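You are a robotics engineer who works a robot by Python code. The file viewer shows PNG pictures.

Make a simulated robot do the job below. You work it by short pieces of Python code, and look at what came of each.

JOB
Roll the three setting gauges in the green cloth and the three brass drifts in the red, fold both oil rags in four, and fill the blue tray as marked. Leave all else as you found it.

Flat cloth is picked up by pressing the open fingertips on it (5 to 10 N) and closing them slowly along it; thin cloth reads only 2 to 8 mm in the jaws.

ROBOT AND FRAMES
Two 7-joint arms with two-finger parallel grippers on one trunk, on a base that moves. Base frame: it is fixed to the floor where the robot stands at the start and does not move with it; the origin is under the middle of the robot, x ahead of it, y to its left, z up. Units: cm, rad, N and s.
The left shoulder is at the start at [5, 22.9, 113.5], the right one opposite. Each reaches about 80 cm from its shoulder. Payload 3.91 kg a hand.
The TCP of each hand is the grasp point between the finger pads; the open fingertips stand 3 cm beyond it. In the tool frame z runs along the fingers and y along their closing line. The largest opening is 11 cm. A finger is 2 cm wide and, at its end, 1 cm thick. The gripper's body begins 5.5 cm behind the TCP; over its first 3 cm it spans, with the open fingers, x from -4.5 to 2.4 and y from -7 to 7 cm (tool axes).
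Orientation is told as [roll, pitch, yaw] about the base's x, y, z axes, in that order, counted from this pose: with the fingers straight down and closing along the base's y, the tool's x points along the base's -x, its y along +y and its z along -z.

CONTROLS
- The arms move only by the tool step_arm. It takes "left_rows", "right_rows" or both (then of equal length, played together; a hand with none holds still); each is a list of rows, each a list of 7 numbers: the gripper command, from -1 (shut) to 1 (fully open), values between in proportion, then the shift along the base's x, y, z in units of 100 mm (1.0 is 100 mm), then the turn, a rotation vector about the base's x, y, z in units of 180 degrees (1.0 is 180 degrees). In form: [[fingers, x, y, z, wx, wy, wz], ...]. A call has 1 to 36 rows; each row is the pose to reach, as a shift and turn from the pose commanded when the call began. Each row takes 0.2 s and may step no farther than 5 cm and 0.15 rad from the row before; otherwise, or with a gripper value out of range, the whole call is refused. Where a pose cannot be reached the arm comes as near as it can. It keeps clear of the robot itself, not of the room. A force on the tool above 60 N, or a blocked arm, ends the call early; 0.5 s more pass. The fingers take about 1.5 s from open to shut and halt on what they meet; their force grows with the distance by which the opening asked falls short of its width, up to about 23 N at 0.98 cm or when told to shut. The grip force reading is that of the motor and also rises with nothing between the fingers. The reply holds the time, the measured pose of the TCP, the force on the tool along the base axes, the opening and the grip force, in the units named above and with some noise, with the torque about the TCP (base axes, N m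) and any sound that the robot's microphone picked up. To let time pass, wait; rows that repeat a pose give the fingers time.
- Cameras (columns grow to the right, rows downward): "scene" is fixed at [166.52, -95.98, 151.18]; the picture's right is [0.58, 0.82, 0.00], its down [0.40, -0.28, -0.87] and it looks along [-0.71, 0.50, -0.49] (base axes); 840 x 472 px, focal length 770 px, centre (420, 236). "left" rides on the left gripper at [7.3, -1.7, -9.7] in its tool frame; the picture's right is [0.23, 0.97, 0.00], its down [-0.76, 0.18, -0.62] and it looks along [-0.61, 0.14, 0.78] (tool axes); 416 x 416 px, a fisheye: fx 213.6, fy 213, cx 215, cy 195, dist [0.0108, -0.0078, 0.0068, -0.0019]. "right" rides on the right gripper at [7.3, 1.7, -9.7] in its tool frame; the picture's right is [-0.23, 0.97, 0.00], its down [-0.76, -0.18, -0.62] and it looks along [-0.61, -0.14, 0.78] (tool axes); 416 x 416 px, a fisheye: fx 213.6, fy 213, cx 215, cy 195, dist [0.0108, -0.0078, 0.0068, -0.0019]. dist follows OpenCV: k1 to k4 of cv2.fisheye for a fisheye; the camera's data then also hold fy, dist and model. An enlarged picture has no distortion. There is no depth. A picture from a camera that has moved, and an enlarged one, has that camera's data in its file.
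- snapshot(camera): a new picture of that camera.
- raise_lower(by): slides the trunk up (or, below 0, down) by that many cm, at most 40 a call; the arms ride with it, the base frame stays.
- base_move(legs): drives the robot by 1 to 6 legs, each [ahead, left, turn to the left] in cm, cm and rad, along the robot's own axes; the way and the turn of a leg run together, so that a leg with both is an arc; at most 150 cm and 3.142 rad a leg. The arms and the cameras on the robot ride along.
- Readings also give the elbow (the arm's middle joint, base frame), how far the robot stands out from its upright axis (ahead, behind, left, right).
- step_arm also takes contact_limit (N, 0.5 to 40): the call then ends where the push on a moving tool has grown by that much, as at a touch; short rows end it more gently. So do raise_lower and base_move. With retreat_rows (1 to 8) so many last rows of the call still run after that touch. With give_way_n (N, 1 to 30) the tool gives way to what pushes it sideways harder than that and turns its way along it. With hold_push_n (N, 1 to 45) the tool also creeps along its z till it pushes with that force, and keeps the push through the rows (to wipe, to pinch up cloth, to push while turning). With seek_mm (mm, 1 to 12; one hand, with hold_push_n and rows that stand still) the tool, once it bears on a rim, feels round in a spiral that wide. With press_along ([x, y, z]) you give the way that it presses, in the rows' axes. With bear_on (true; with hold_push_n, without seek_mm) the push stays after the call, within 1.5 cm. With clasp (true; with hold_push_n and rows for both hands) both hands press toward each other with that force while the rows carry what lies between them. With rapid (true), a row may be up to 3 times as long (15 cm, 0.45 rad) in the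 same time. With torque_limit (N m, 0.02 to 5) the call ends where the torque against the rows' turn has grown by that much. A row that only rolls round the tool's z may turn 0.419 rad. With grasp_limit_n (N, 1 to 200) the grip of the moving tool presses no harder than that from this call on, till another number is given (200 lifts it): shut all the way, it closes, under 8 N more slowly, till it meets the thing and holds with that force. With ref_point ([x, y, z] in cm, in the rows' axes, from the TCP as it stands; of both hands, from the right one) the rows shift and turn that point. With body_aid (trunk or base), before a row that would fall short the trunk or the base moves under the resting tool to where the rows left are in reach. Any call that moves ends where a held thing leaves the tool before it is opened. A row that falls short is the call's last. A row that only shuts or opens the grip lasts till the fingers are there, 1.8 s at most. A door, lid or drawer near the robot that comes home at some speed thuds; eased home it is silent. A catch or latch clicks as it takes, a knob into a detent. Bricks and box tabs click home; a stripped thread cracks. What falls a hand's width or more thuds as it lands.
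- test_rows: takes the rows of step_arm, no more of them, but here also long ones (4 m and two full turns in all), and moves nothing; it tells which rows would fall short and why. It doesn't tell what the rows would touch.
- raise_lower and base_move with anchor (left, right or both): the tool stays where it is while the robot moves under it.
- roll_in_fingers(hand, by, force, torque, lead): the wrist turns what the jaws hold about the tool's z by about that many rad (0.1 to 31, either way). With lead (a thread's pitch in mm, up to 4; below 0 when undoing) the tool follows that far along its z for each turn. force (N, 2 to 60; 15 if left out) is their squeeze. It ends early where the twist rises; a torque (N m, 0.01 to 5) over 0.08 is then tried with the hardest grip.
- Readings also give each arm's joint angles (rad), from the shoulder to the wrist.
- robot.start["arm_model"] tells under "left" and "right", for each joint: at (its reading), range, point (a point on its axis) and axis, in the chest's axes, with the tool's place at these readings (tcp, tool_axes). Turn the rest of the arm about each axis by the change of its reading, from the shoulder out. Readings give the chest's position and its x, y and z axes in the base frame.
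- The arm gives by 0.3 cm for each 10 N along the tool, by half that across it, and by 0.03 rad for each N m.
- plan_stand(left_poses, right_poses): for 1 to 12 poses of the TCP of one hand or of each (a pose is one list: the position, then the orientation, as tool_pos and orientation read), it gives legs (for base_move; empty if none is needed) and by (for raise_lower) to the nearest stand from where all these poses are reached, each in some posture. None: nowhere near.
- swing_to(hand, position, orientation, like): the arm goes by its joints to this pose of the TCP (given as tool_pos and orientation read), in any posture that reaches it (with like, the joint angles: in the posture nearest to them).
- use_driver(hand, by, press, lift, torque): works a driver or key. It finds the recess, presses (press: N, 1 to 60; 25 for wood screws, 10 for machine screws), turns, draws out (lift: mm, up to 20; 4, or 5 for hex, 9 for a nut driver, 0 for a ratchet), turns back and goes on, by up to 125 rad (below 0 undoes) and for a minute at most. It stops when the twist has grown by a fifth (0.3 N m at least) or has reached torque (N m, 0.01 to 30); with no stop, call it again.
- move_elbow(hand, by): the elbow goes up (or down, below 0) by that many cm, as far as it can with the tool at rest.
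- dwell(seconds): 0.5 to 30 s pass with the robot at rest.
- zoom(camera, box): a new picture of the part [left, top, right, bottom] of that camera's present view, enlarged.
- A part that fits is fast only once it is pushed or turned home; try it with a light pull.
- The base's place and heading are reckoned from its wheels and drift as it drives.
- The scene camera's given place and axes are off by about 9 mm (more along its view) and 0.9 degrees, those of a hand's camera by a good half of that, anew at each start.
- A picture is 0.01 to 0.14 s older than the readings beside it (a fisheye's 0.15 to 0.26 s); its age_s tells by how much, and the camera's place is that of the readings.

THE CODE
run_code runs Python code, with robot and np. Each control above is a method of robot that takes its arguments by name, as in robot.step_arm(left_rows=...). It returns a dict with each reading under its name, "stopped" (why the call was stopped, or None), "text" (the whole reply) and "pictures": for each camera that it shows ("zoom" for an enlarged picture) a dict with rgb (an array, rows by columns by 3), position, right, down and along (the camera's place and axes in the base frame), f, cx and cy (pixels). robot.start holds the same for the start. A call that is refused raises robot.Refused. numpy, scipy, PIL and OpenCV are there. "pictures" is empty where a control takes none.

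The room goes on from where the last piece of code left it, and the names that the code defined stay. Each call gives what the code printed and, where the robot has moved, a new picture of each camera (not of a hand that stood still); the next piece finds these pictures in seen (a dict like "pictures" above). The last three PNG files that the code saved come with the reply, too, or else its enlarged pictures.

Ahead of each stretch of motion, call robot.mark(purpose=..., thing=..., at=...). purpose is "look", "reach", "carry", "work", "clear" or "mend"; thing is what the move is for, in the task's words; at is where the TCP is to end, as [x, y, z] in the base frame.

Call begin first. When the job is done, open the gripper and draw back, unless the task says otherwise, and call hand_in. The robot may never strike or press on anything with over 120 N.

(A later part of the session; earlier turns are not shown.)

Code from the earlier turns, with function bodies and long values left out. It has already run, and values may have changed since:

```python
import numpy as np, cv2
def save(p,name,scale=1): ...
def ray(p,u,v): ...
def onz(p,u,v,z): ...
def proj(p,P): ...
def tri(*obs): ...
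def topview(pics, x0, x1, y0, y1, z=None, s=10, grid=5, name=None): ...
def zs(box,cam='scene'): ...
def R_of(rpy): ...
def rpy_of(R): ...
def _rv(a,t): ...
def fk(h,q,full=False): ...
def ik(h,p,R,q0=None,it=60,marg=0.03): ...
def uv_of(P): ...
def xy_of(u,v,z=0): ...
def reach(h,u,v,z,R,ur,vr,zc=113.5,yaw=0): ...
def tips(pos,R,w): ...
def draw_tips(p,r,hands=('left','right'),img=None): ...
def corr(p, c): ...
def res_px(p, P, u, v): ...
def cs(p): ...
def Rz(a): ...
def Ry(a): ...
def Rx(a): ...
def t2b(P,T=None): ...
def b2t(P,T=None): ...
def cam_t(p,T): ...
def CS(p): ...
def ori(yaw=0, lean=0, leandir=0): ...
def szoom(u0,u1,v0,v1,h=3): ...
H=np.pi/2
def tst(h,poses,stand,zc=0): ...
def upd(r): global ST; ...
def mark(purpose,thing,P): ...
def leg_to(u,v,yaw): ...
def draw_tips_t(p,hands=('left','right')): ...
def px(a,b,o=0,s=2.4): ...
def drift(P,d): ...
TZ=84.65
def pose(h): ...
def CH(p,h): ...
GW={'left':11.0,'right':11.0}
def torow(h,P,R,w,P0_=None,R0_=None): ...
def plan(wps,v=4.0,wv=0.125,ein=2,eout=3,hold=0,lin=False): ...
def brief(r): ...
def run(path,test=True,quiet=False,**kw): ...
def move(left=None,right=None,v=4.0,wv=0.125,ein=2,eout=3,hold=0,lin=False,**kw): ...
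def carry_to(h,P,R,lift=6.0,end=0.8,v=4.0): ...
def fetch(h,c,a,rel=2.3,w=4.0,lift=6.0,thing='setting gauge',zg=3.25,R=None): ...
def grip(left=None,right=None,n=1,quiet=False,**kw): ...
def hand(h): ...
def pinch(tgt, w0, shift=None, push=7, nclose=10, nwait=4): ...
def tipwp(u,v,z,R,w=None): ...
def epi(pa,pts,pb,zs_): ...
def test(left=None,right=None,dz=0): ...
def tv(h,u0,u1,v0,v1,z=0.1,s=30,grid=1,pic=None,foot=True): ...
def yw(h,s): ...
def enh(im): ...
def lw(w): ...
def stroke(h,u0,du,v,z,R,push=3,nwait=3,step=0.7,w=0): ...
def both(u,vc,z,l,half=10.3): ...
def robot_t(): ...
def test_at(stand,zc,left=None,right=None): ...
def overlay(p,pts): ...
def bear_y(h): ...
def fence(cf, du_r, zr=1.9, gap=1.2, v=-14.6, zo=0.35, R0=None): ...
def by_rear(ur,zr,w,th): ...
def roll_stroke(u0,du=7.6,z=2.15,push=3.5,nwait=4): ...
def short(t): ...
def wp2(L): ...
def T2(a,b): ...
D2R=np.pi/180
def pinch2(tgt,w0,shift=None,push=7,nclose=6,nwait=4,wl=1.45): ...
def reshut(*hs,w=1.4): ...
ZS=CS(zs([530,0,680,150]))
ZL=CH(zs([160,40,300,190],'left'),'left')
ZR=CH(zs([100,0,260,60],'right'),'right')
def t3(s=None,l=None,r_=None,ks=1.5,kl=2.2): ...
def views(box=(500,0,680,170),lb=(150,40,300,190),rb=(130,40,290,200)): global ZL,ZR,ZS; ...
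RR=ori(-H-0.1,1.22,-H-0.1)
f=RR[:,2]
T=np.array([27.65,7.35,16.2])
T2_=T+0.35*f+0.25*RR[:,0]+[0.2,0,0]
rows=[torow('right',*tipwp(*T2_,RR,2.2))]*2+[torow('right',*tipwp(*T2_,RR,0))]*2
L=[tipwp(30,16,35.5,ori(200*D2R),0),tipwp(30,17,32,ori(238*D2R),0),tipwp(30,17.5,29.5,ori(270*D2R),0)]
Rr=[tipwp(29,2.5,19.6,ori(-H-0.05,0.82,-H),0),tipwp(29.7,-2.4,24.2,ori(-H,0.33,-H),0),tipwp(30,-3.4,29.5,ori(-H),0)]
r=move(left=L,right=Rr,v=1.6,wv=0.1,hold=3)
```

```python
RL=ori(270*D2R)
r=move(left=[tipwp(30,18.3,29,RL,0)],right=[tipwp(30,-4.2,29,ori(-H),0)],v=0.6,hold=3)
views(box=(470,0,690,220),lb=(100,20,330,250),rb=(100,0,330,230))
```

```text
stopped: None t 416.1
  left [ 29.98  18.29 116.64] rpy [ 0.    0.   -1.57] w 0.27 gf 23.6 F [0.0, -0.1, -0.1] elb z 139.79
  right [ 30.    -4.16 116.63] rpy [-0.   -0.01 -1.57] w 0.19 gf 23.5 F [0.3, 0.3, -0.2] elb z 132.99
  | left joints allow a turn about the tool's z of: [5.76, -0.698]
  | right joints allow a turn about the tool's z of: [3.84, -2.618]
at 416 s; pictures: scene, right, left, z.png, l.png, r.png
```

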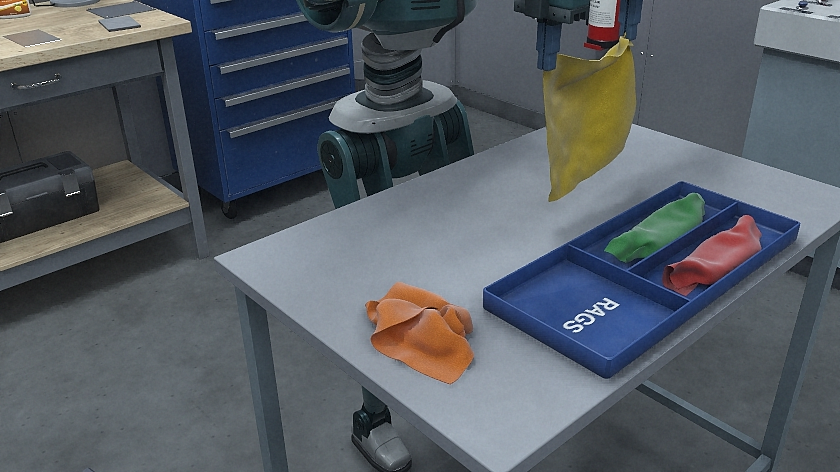

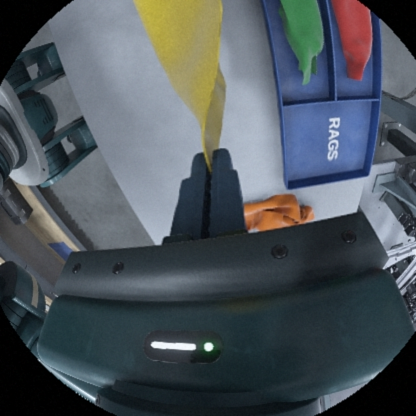

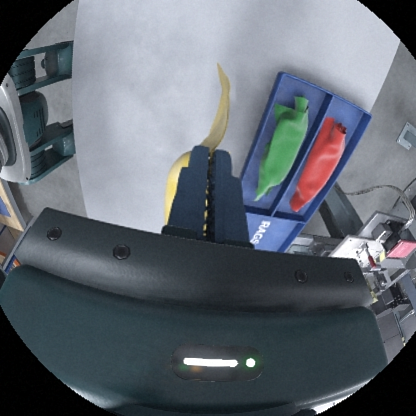

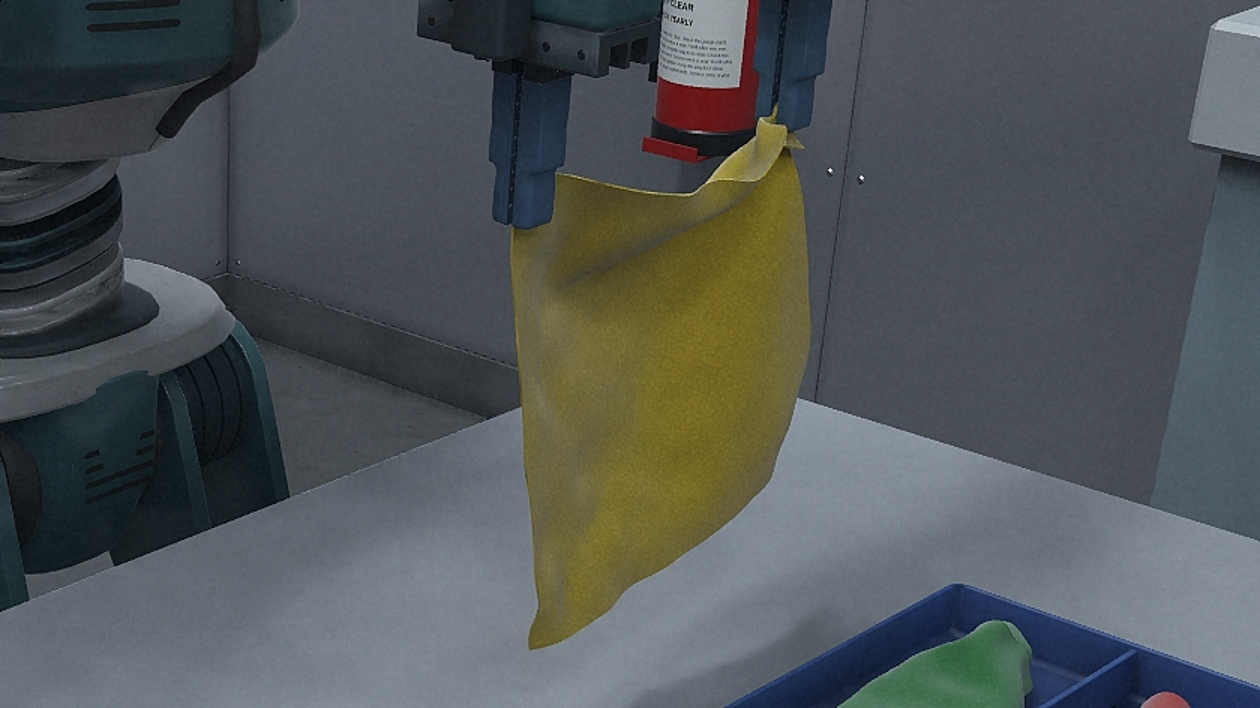

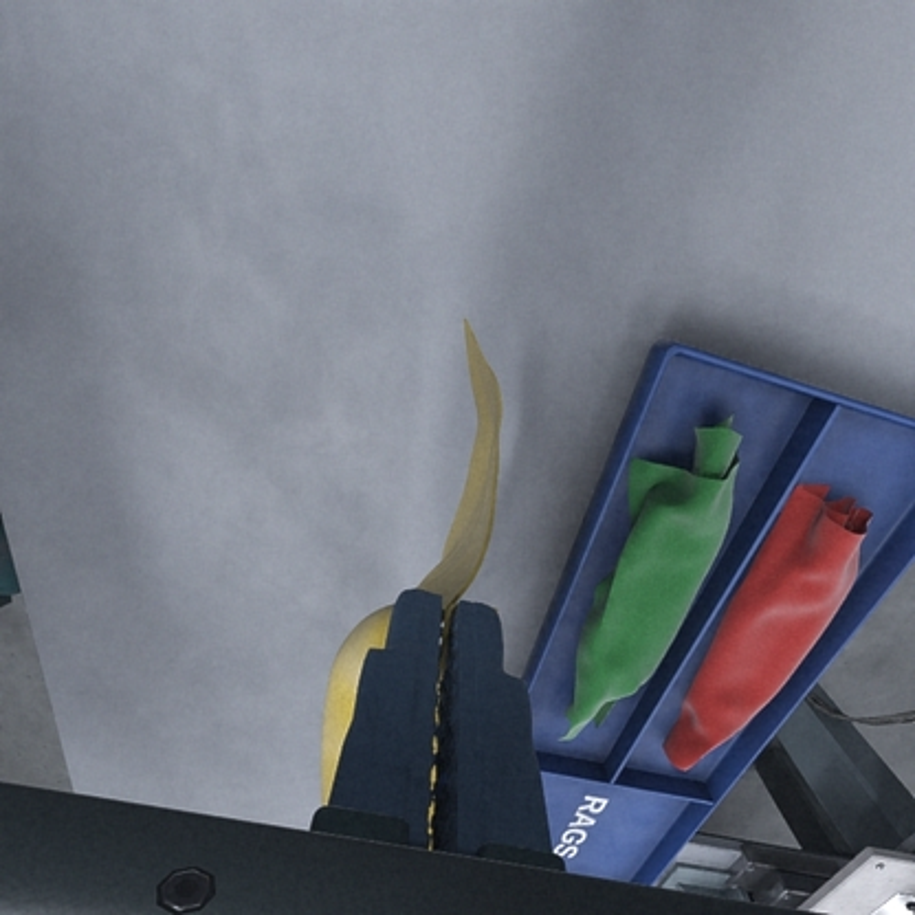

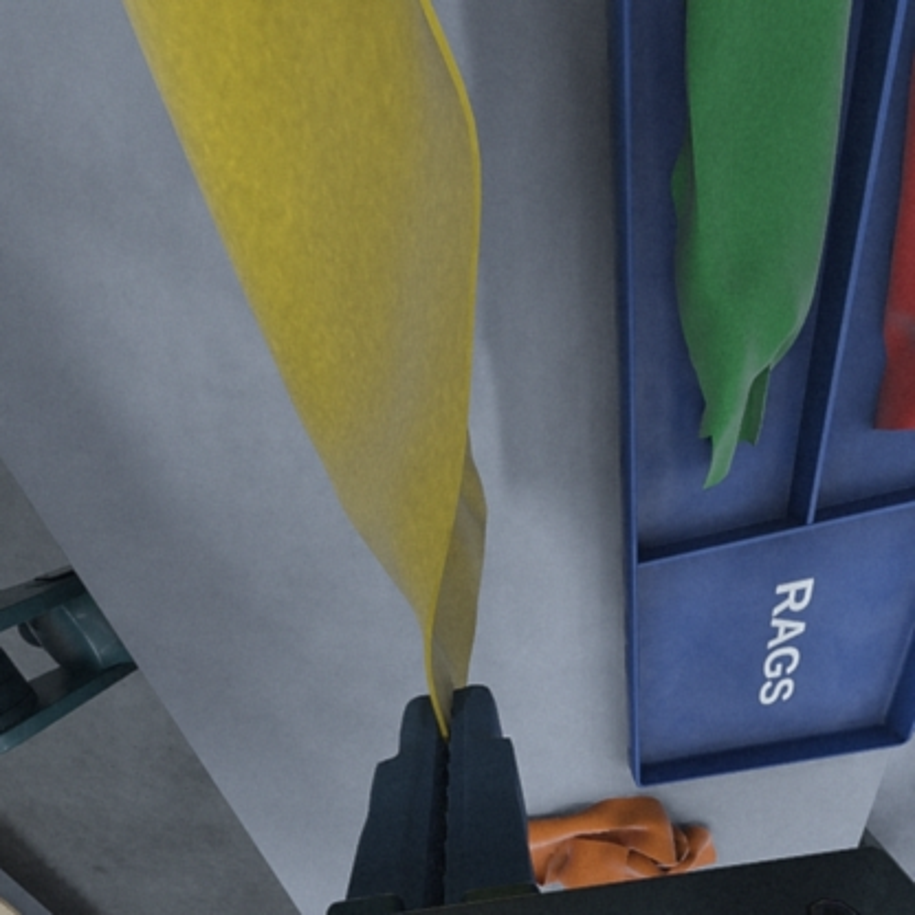

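```python
print('E1',t3((773,482),(465,318)),t3((790,430),(465,318)))
o,d=ray(ZS,530/1.5,648/1.5)
for u in (29,30,31,32): 
    X=o+d*(u-o[0])/d[0];print(u,X-[0,0,TZ],proj(ZR,X)*2.2)
o,d=ray(ZL,465/2.2,318/2.2)
for z_ in (4,6,8,10,12):
    X=o+d*(TZ+z_-o[2])/d[2];print(z_,X-[0,0,TZ],proj(ZS,X)*1.5)
zz=CS(zs([590,20,660,80]));save(zz['rgb'],'z.png',1.5)
```

```text
E1 (array([29.17, 23.12,  6.62]), [0.15, 0.15]) (array([29.34, 23.45,  9.97]), [0.12, 0.12])
29 [29.    0.8   3.15] [427.18 441.71]
30 [30.   -0.49  3.97] [447.61 463.01]
31 [31.   -1.77  4.79] [468.04 484.32]
32 [32.   -3.05  5.6 ] [488.49 505.64]
4 [29.34 23.05  4.  ] [772.1  523.15]
6 [29.3  23.16  6.  ] [776.58 492.17]
8 [29.27 23.27  8.  ] [781.12 460.81]
10 [29.24 23.39 10.  ] [785.72 429.08]
12 [29.21 23.5  12.  ] [790.37 396.95]
at 416 s; pictures: z.png
```

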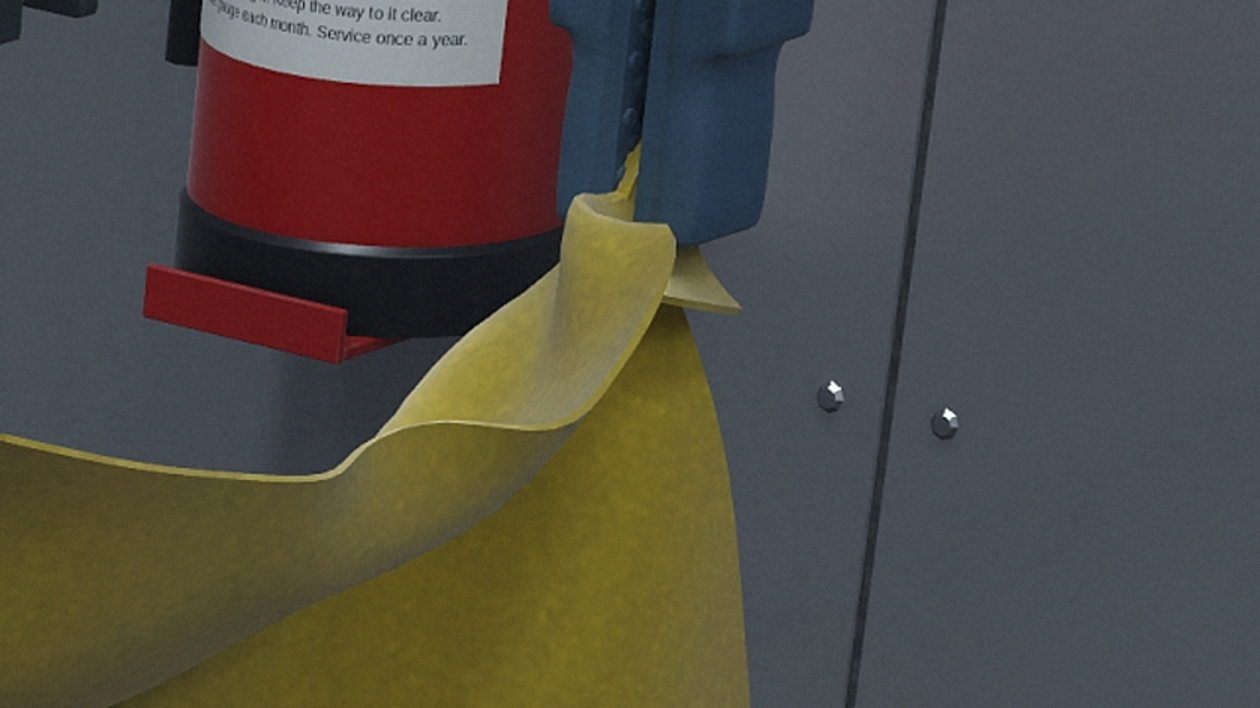

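```python
vR,vL=-7.6,15.8
def pair(u,zR,dzL=-1.2,lR=0,lL=0,duL=0): return tipwp(u+duL,vL,zR+dzL,ori(270*D2R,lL),0),tipwp(u,vR,zR,ori(-H,lR),0)
S=[pair(32,25.5),pair(29.5,23.3,lR=-0.05,lL=-0.05),pair(26,21.5,lR=-0.12,lL=-0.12),pair(20.5,16,lR=-0.12,lL=-0.12),pair(15,10.3,lR=0,lL=0)]
L=[s[0] for s in S];Rr=[s[1] for s in S]
F=[pair(21,7.5,-1.2,0.45,0.2),pair(27,1.6,-1.0,0.7,0.3,-0.8)]
print(short(test(L+[s[0] for s in F],Rr+[s[1] for s in F])))
mark('work','yellow oil rag: lay it and fold it in half',Rr[-1][0])
r=move(left=L,right=Rr,v=[1.5,1.0,1.0,1.3,1.3],hold=1)
zz=szoom(10,36,-12,22,12);save(zz['rgb'],'z.png',1.5)
a=tv('left',8,38,-12,26,z=0.2,s=18,grid=2);b=tv('right',8,38,-12,26,z=0.2,s=18,grid=2)
save(np.hstack([a,b]),'t.png')
```

```text
OK
stopped: None t 422.6
  left [15.01 15.87 96.7 ] rpy [-0.    0.   -1.58] w 0.27 gf 22.7 F [0.0, -0.3, -0.1] elb z 105.3
  right [14.96 -7.65 97.95] rpy [ 0.    0.   -1.57] w 0.19 gf 22.2 F [0.5, 0.5, -0.3] elb z 124.49
  | left joints allow a turn about the tool's z of: [6.283, 0.0]
  | right joints allow a turn about the tool's z of: [2.967, -2.967]
at 423 s; pictures: scene, right, left, z.png, t.png
```

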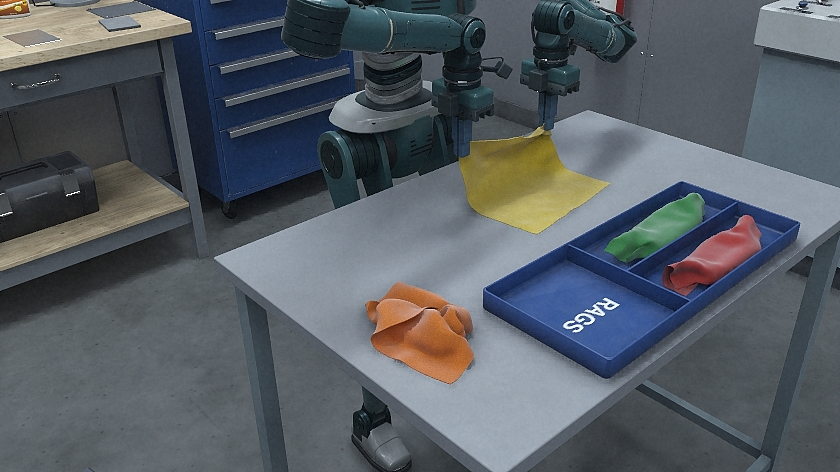

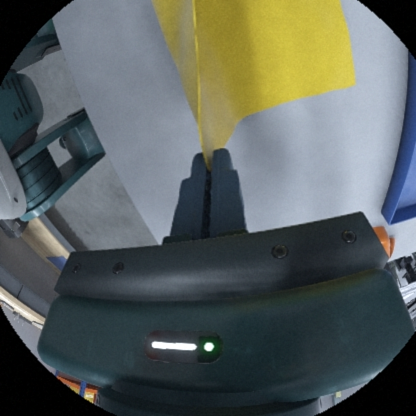

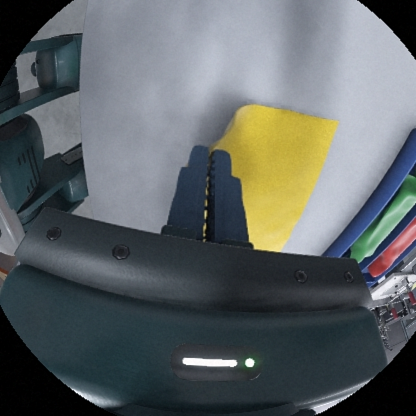

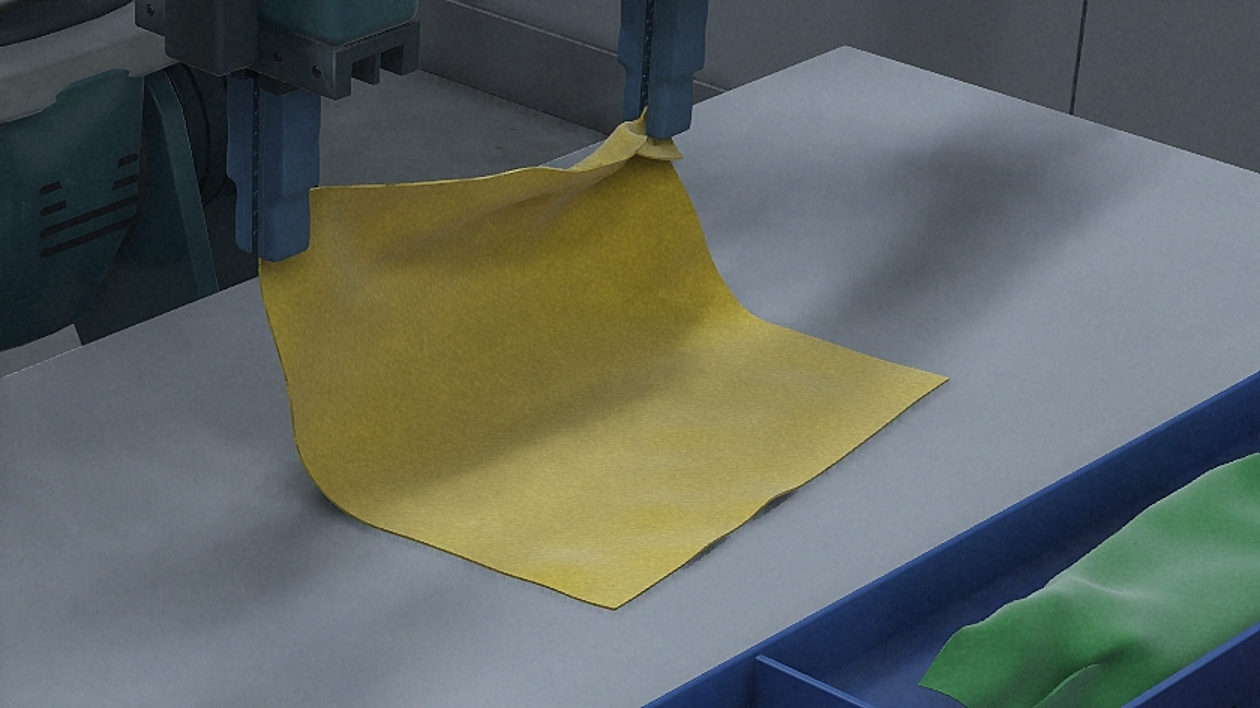

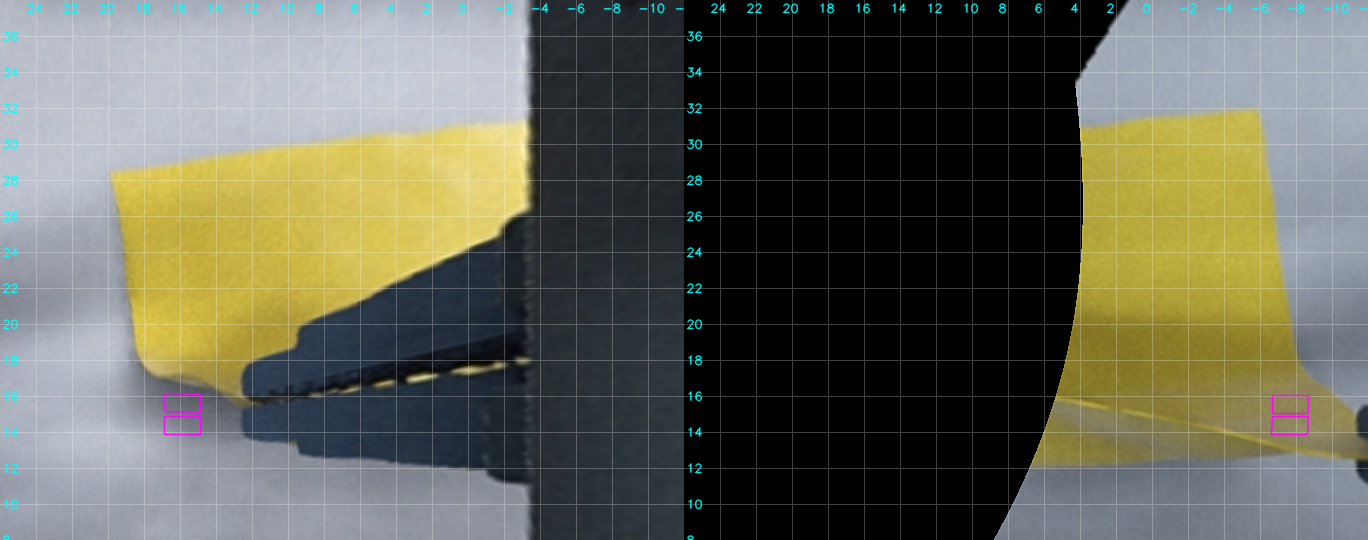

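```python
a=7.5*D2R
def RRf(l,a=a): return ori(-H+a,l,a)
def RLf(l,y=270): return ori(y*D2R,l,a)
L=[tipwp(19.3,17.0,9.6,RLf(0.1),0),tipwp(23.6,18.3,6.0,RLf(0.2),0),tipwp(25.2,18.75,2.6,RLf(0.25),0)]
Rr=[tipwp(21.5,-6.8,11,RRf(0.3,a/2),0),tipwp(27.2,-5.8,7.0,RRf(0.55),0),tipwp(29.3,-5.5,3.4,RRf(0.6),0)]
print(short(test(L,Rr)))
r=move(left=L,right=Rr,v=[1.5,1.4,1.0],hold=1)
zz=szoom(12,36,-10,22,6);save(zz['rgb'],'z.png',1.5)
a_=tv('left',14,36,8,26,z=0.2,s=34,grid=1);b_=tv('right',14,36,-12,6,z=0.2,s=34,grid=1)
save(np.hstack([a_,b_]),'t.png')
```

```text
OK
stopped: None t 426.7
  left [25.96 18.82 90.13] rpy [-0.25 -0.03 -1.57] w 0.27 gf 22.7 F [0.0, -0.6, 0.3] elb z 107.71
  right [30.97 -5.2  90.55] rpy [-0.6   0.   -1.44] w 0.19 gf 23.0 F [0.2, 0.5, -0.5] elb z 117.4
  | left joints allow a turn about the tool's z of: [5.585, -0.524]
  | right joints allow a turn about the tool's z of: [4.189, -1.92]
at 427 s; pictures: scene, right, left, z.png, t.png
```

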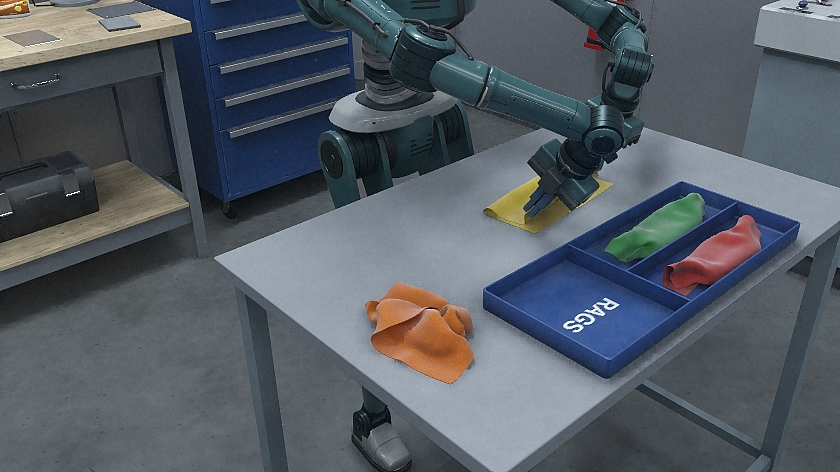

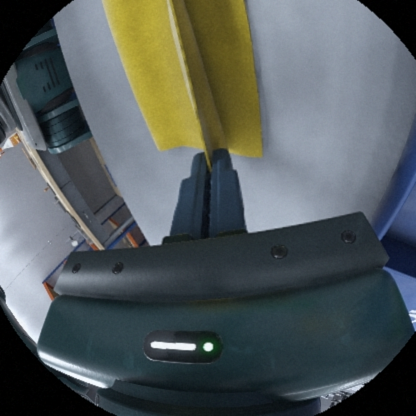

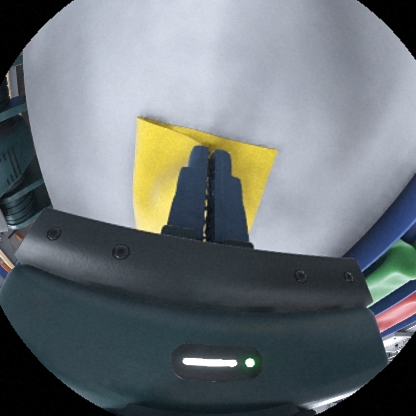

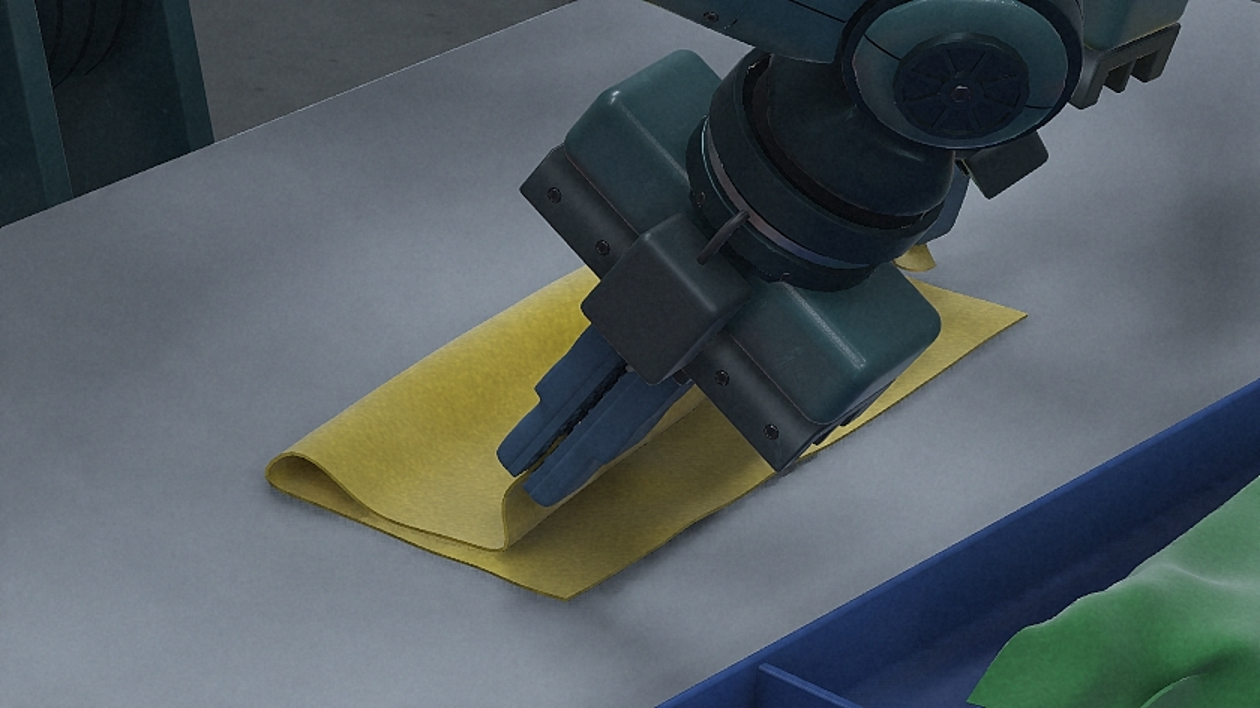

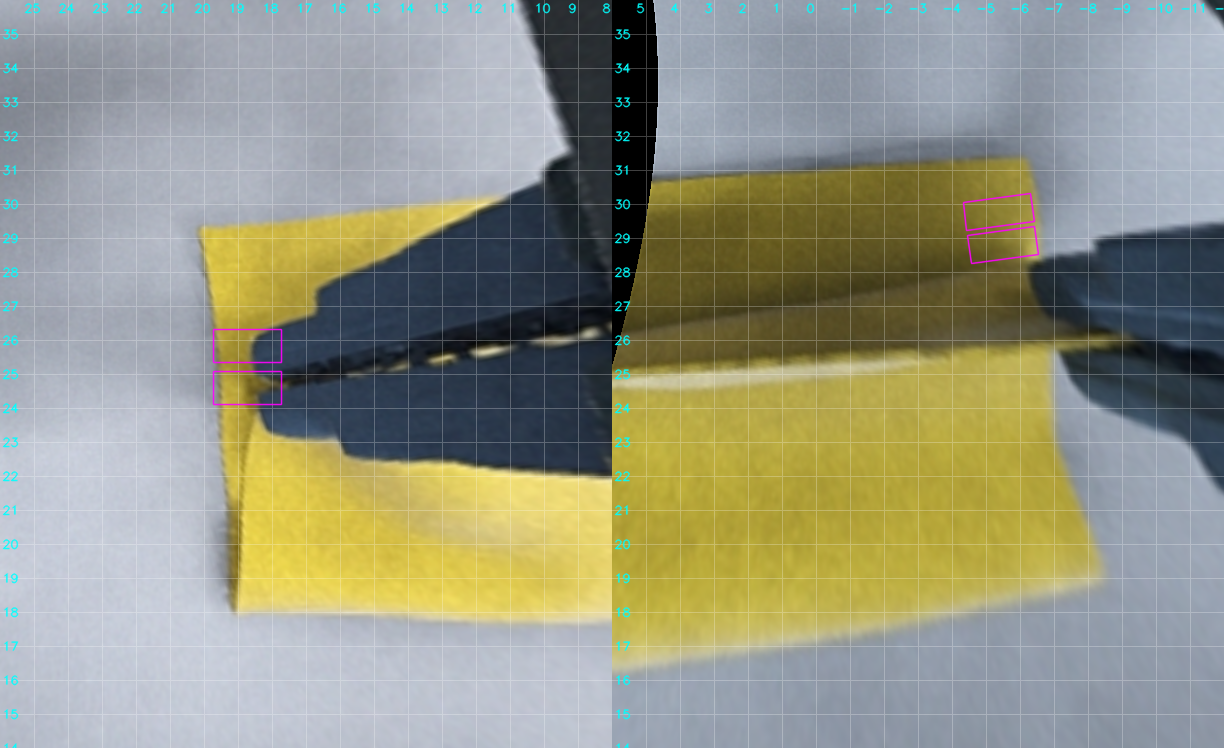

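```python
for nm,px,z_ in [('E3',(567,599),0.1),('E1',(1027,315),0.1),('nose',(265,473),0.9),('foot of hanging part',(503,549),0.5)]:
    print(nm,onz(zz,px[0]/1.5,px[1]/1.5,TZ+z_)[:2])
save(draw_tips_t(zz),'z.png',1.5)
z2=CS(zs([575,150,635,195]));save(draw_tips_t(z2),'z2.png',1.5)
```

```text
E3 [31.55 -5.66]
E1 [29.31 20.59]
nose [20.64 -7.5 ]
foot of hanging part [28.61 -5.26]
at 427 s; pictures: z.png, z2.png
```

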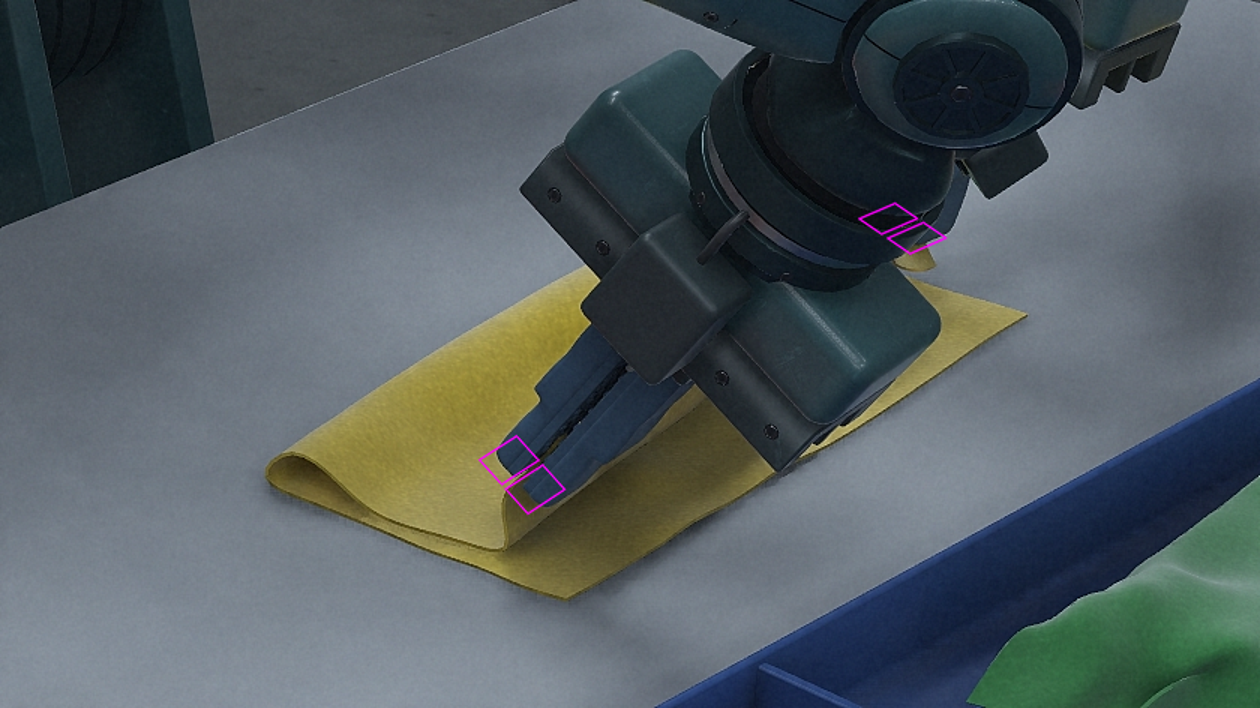

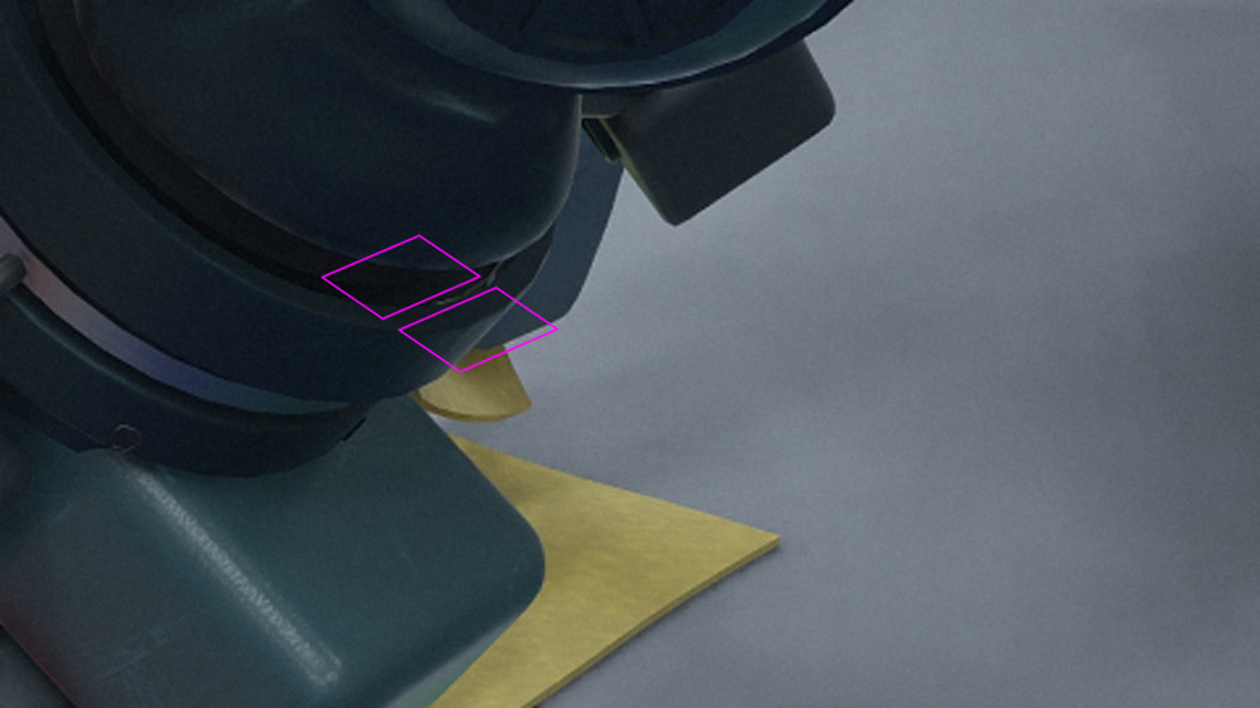

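```python
a=5*D2R
mark('mend','yellow oil rag: even out the first fold',tipwp(28.7,-5.2,1.4,RRf(0.6,a))[0])
L=[tipwp(21.2,18.6,6.2,RLf(0.15),0),tipwp(15.5,18.0,8.1,RLf(0.05),0)]
Rr=[tipwp(24.5,-5.7,7.5,RRf(0.45,a),0),tipwp(17.5,-6.3,11.0,RRf(0.2,a),0)]
r=move(left=L,right=Rr,v=1.5,hold=1)
zz=szoom(12,36,-10,22,10);save(zz['rgb'],'z.png',1.5)
a_=tv('left',12,34,8,26,z=0.2,s=34,grid=1);b_=tv('right',12,34,-12,6,z=0.2,s=34,grid=1)
save(np.hstack([a_,b_]),'t.png')
```

```text
stopped: None t 429.7
  left [15.64 18.   95.82] rpy [-0.05 -0.01 -1.57] w 0.27 gf 22.9 F [0.6, -1.3, 0.3] elb z 107.99
  right [18.1  -6.3  98.62] rpy [-0.21  0.   -1.48] w 0.19 gf 23.2 F [0.1, 1.3, -0.4] elb z 124.6
  | left joints allow a turn about the tool's z of: [6.109, 0.0]
  | right joints allow a turn about the tool's z of: [3.316, -2.618]
at 430 s; pictures: scene, right, left, z.png, t.png
```

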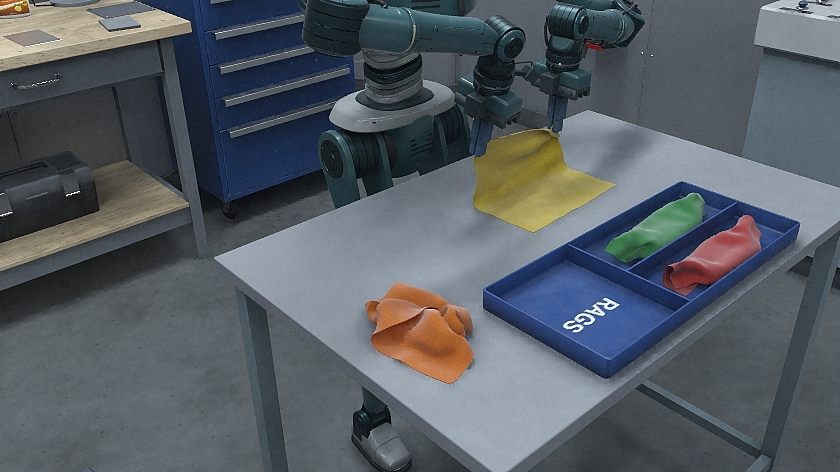

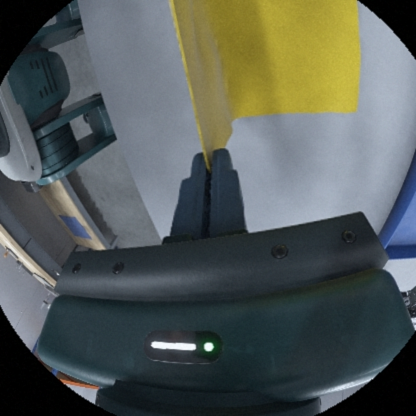

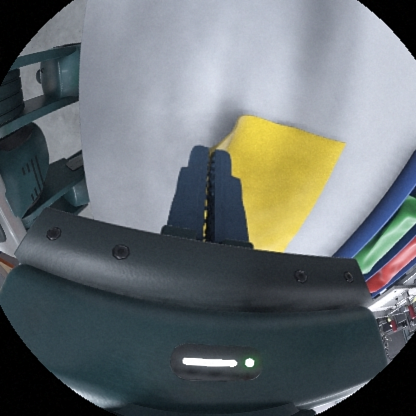

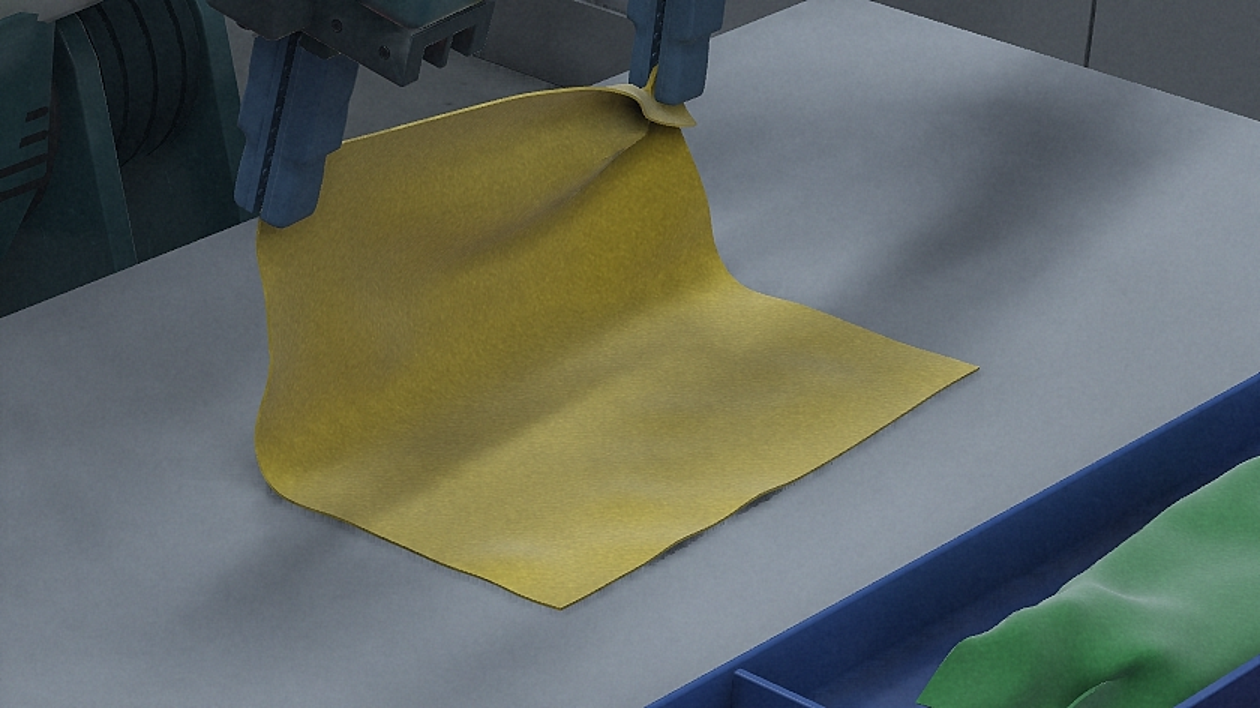

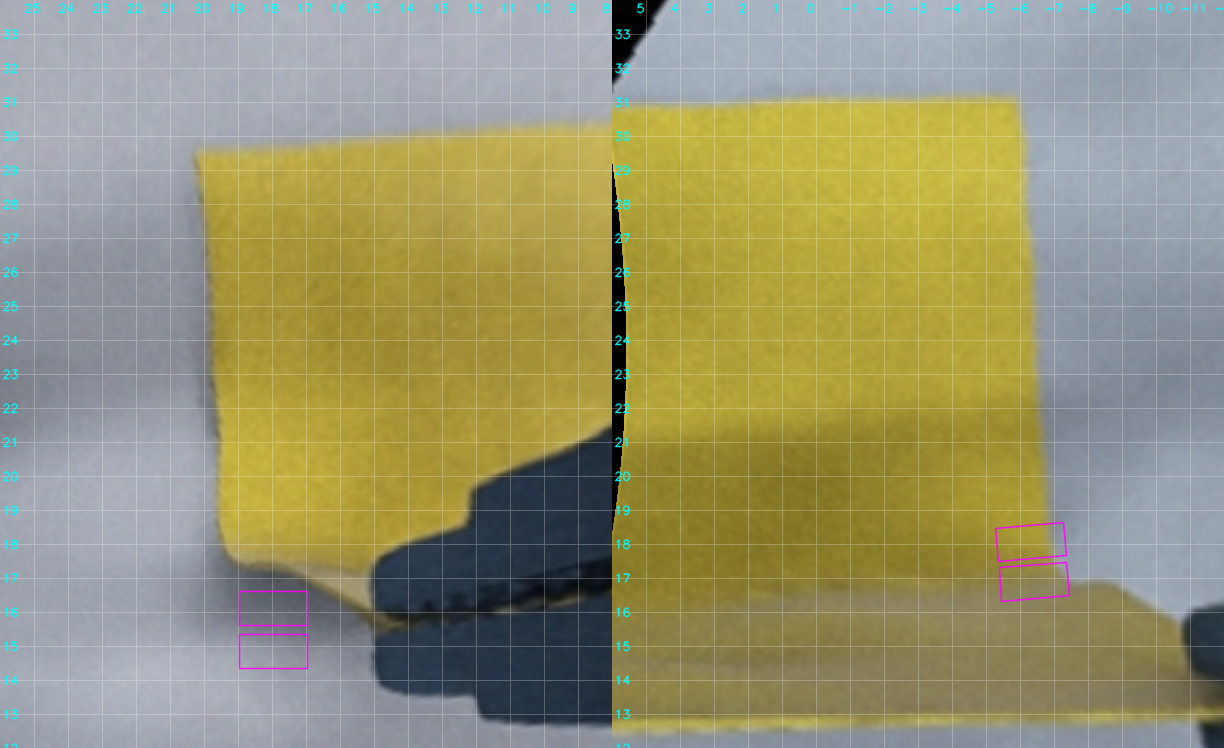

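```python
a=3.5*D2R
mark('work','yellow oil rag: first fold',tipwp(28.5,-5.3,1.5,RRf(0.6,a))[0])
L=[tipwp(18.6,18.4,4.4,RLf(0.1),0),tipwp(21.5,18.7,2.0,RLf(0.12),0),tipwp(23.2,18.85,1.1,RLf(0.1),0)]
Rr=[tipwp(22,-5.9,6.9,RRf(0.4,a),0),tipwp(26,-5.5,3.3,RRf(0.55,a),0),tipwp(28.5,-5.3,1.6,RRf(0.6,a),0)]
r=move(left=L,right=Rr,v=[1.4,1.3,1.0],hold=1)
zz=szoom(12,36,-10,22,6);save(zz['rgb'],'z.png',1.5)
a_=tv('left',12,34,8,26,z=0.3,s=34,grid=1);b_=tv('right',12,34,-12,6,z=0.3,s=34,grid=1)
save(np.hstack([a_,b_]),'t.png')
for nm,px,z_ in []: pass
```

```text
stopped: None t 433.1
  left [23.48 18.85 88.74] rpy [-0.1  -0.01 -1.57] w 0.27 gf 23.1 F [0.2, -0.2, 0.8] elb z 106.81
  right [30.15 -5.14 88.69] rpy [-0.59  0.   -1.51] w 0.19 gf 23.0 F [0.5, 0.8, -0.3] elb z 116.5
  | left joints allow a turn about the tool's z of: [5.76, -0.349]
  | right joints allow a turn about the tool's z of: [4.014, -2.094]
at 433 s; pictures: scene, right, left, z.png, t.png
```

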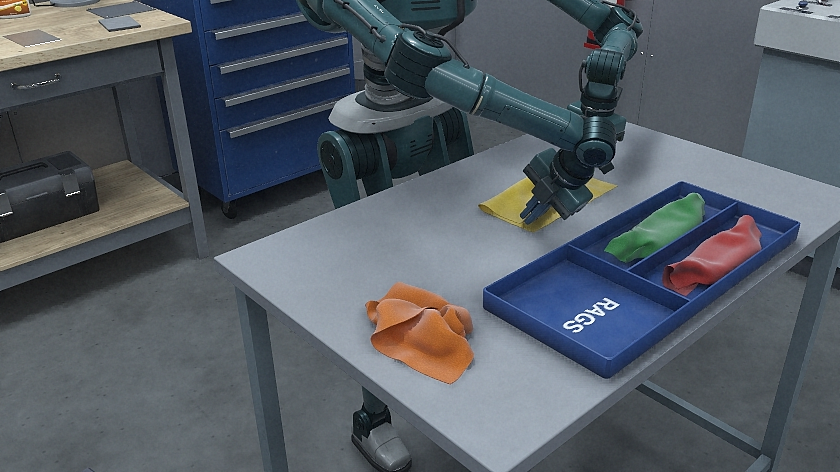

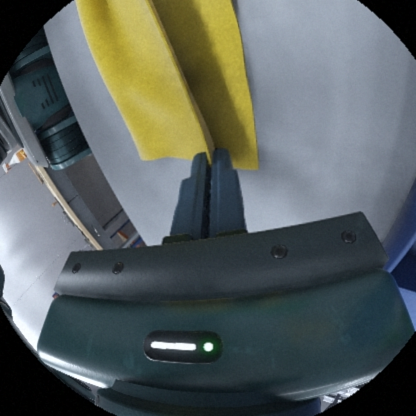

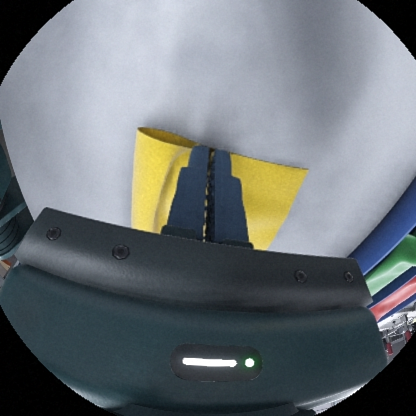

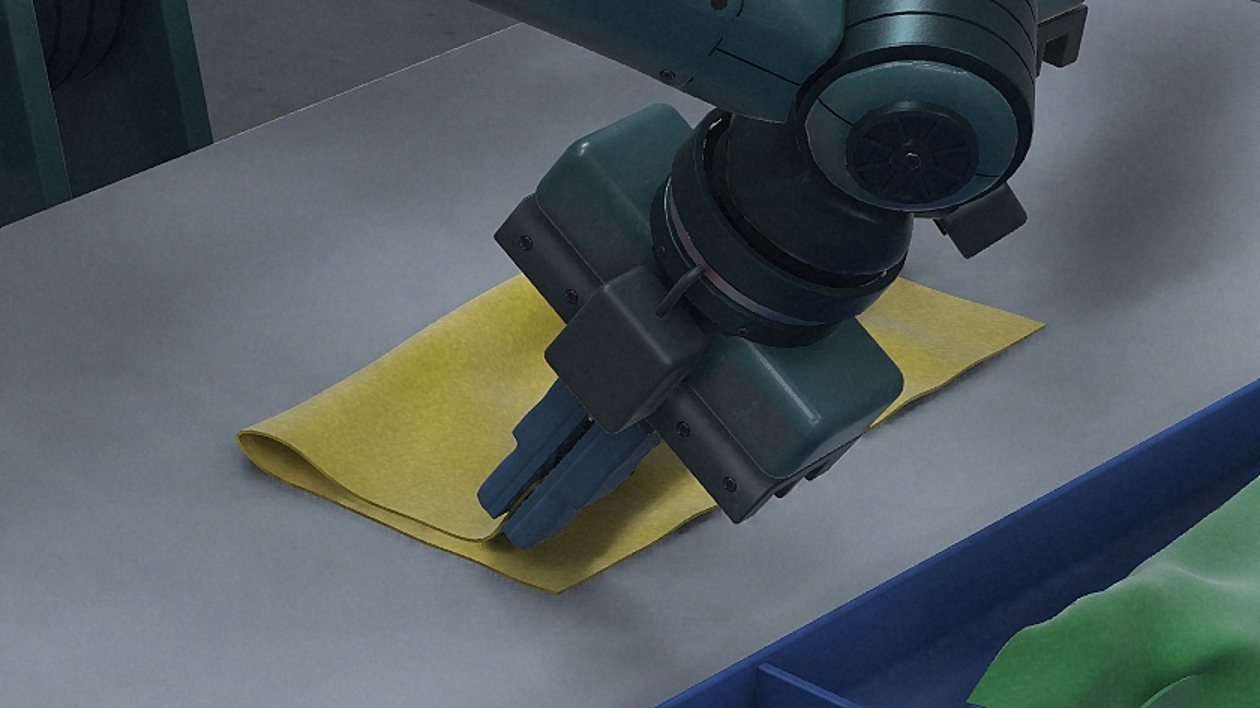

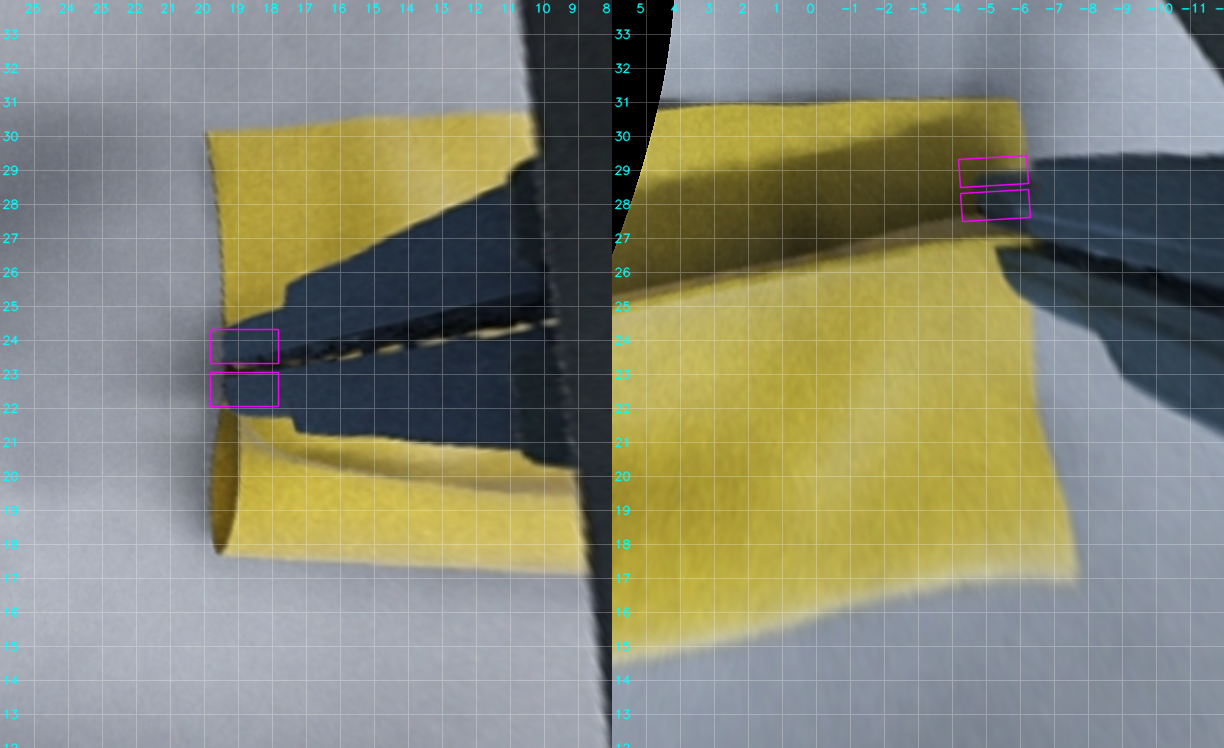

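```python
zl=CH(zs([165,110,265,210],'left'),'left');save(zl['rgb'],'l.png',2.2)
zr=CH(zs([130,0,290,180],'right'),'right');save(zr['rgb'],'r.png',2.2)
```

```text
at 433 s; pictures: l.png, r.png
```

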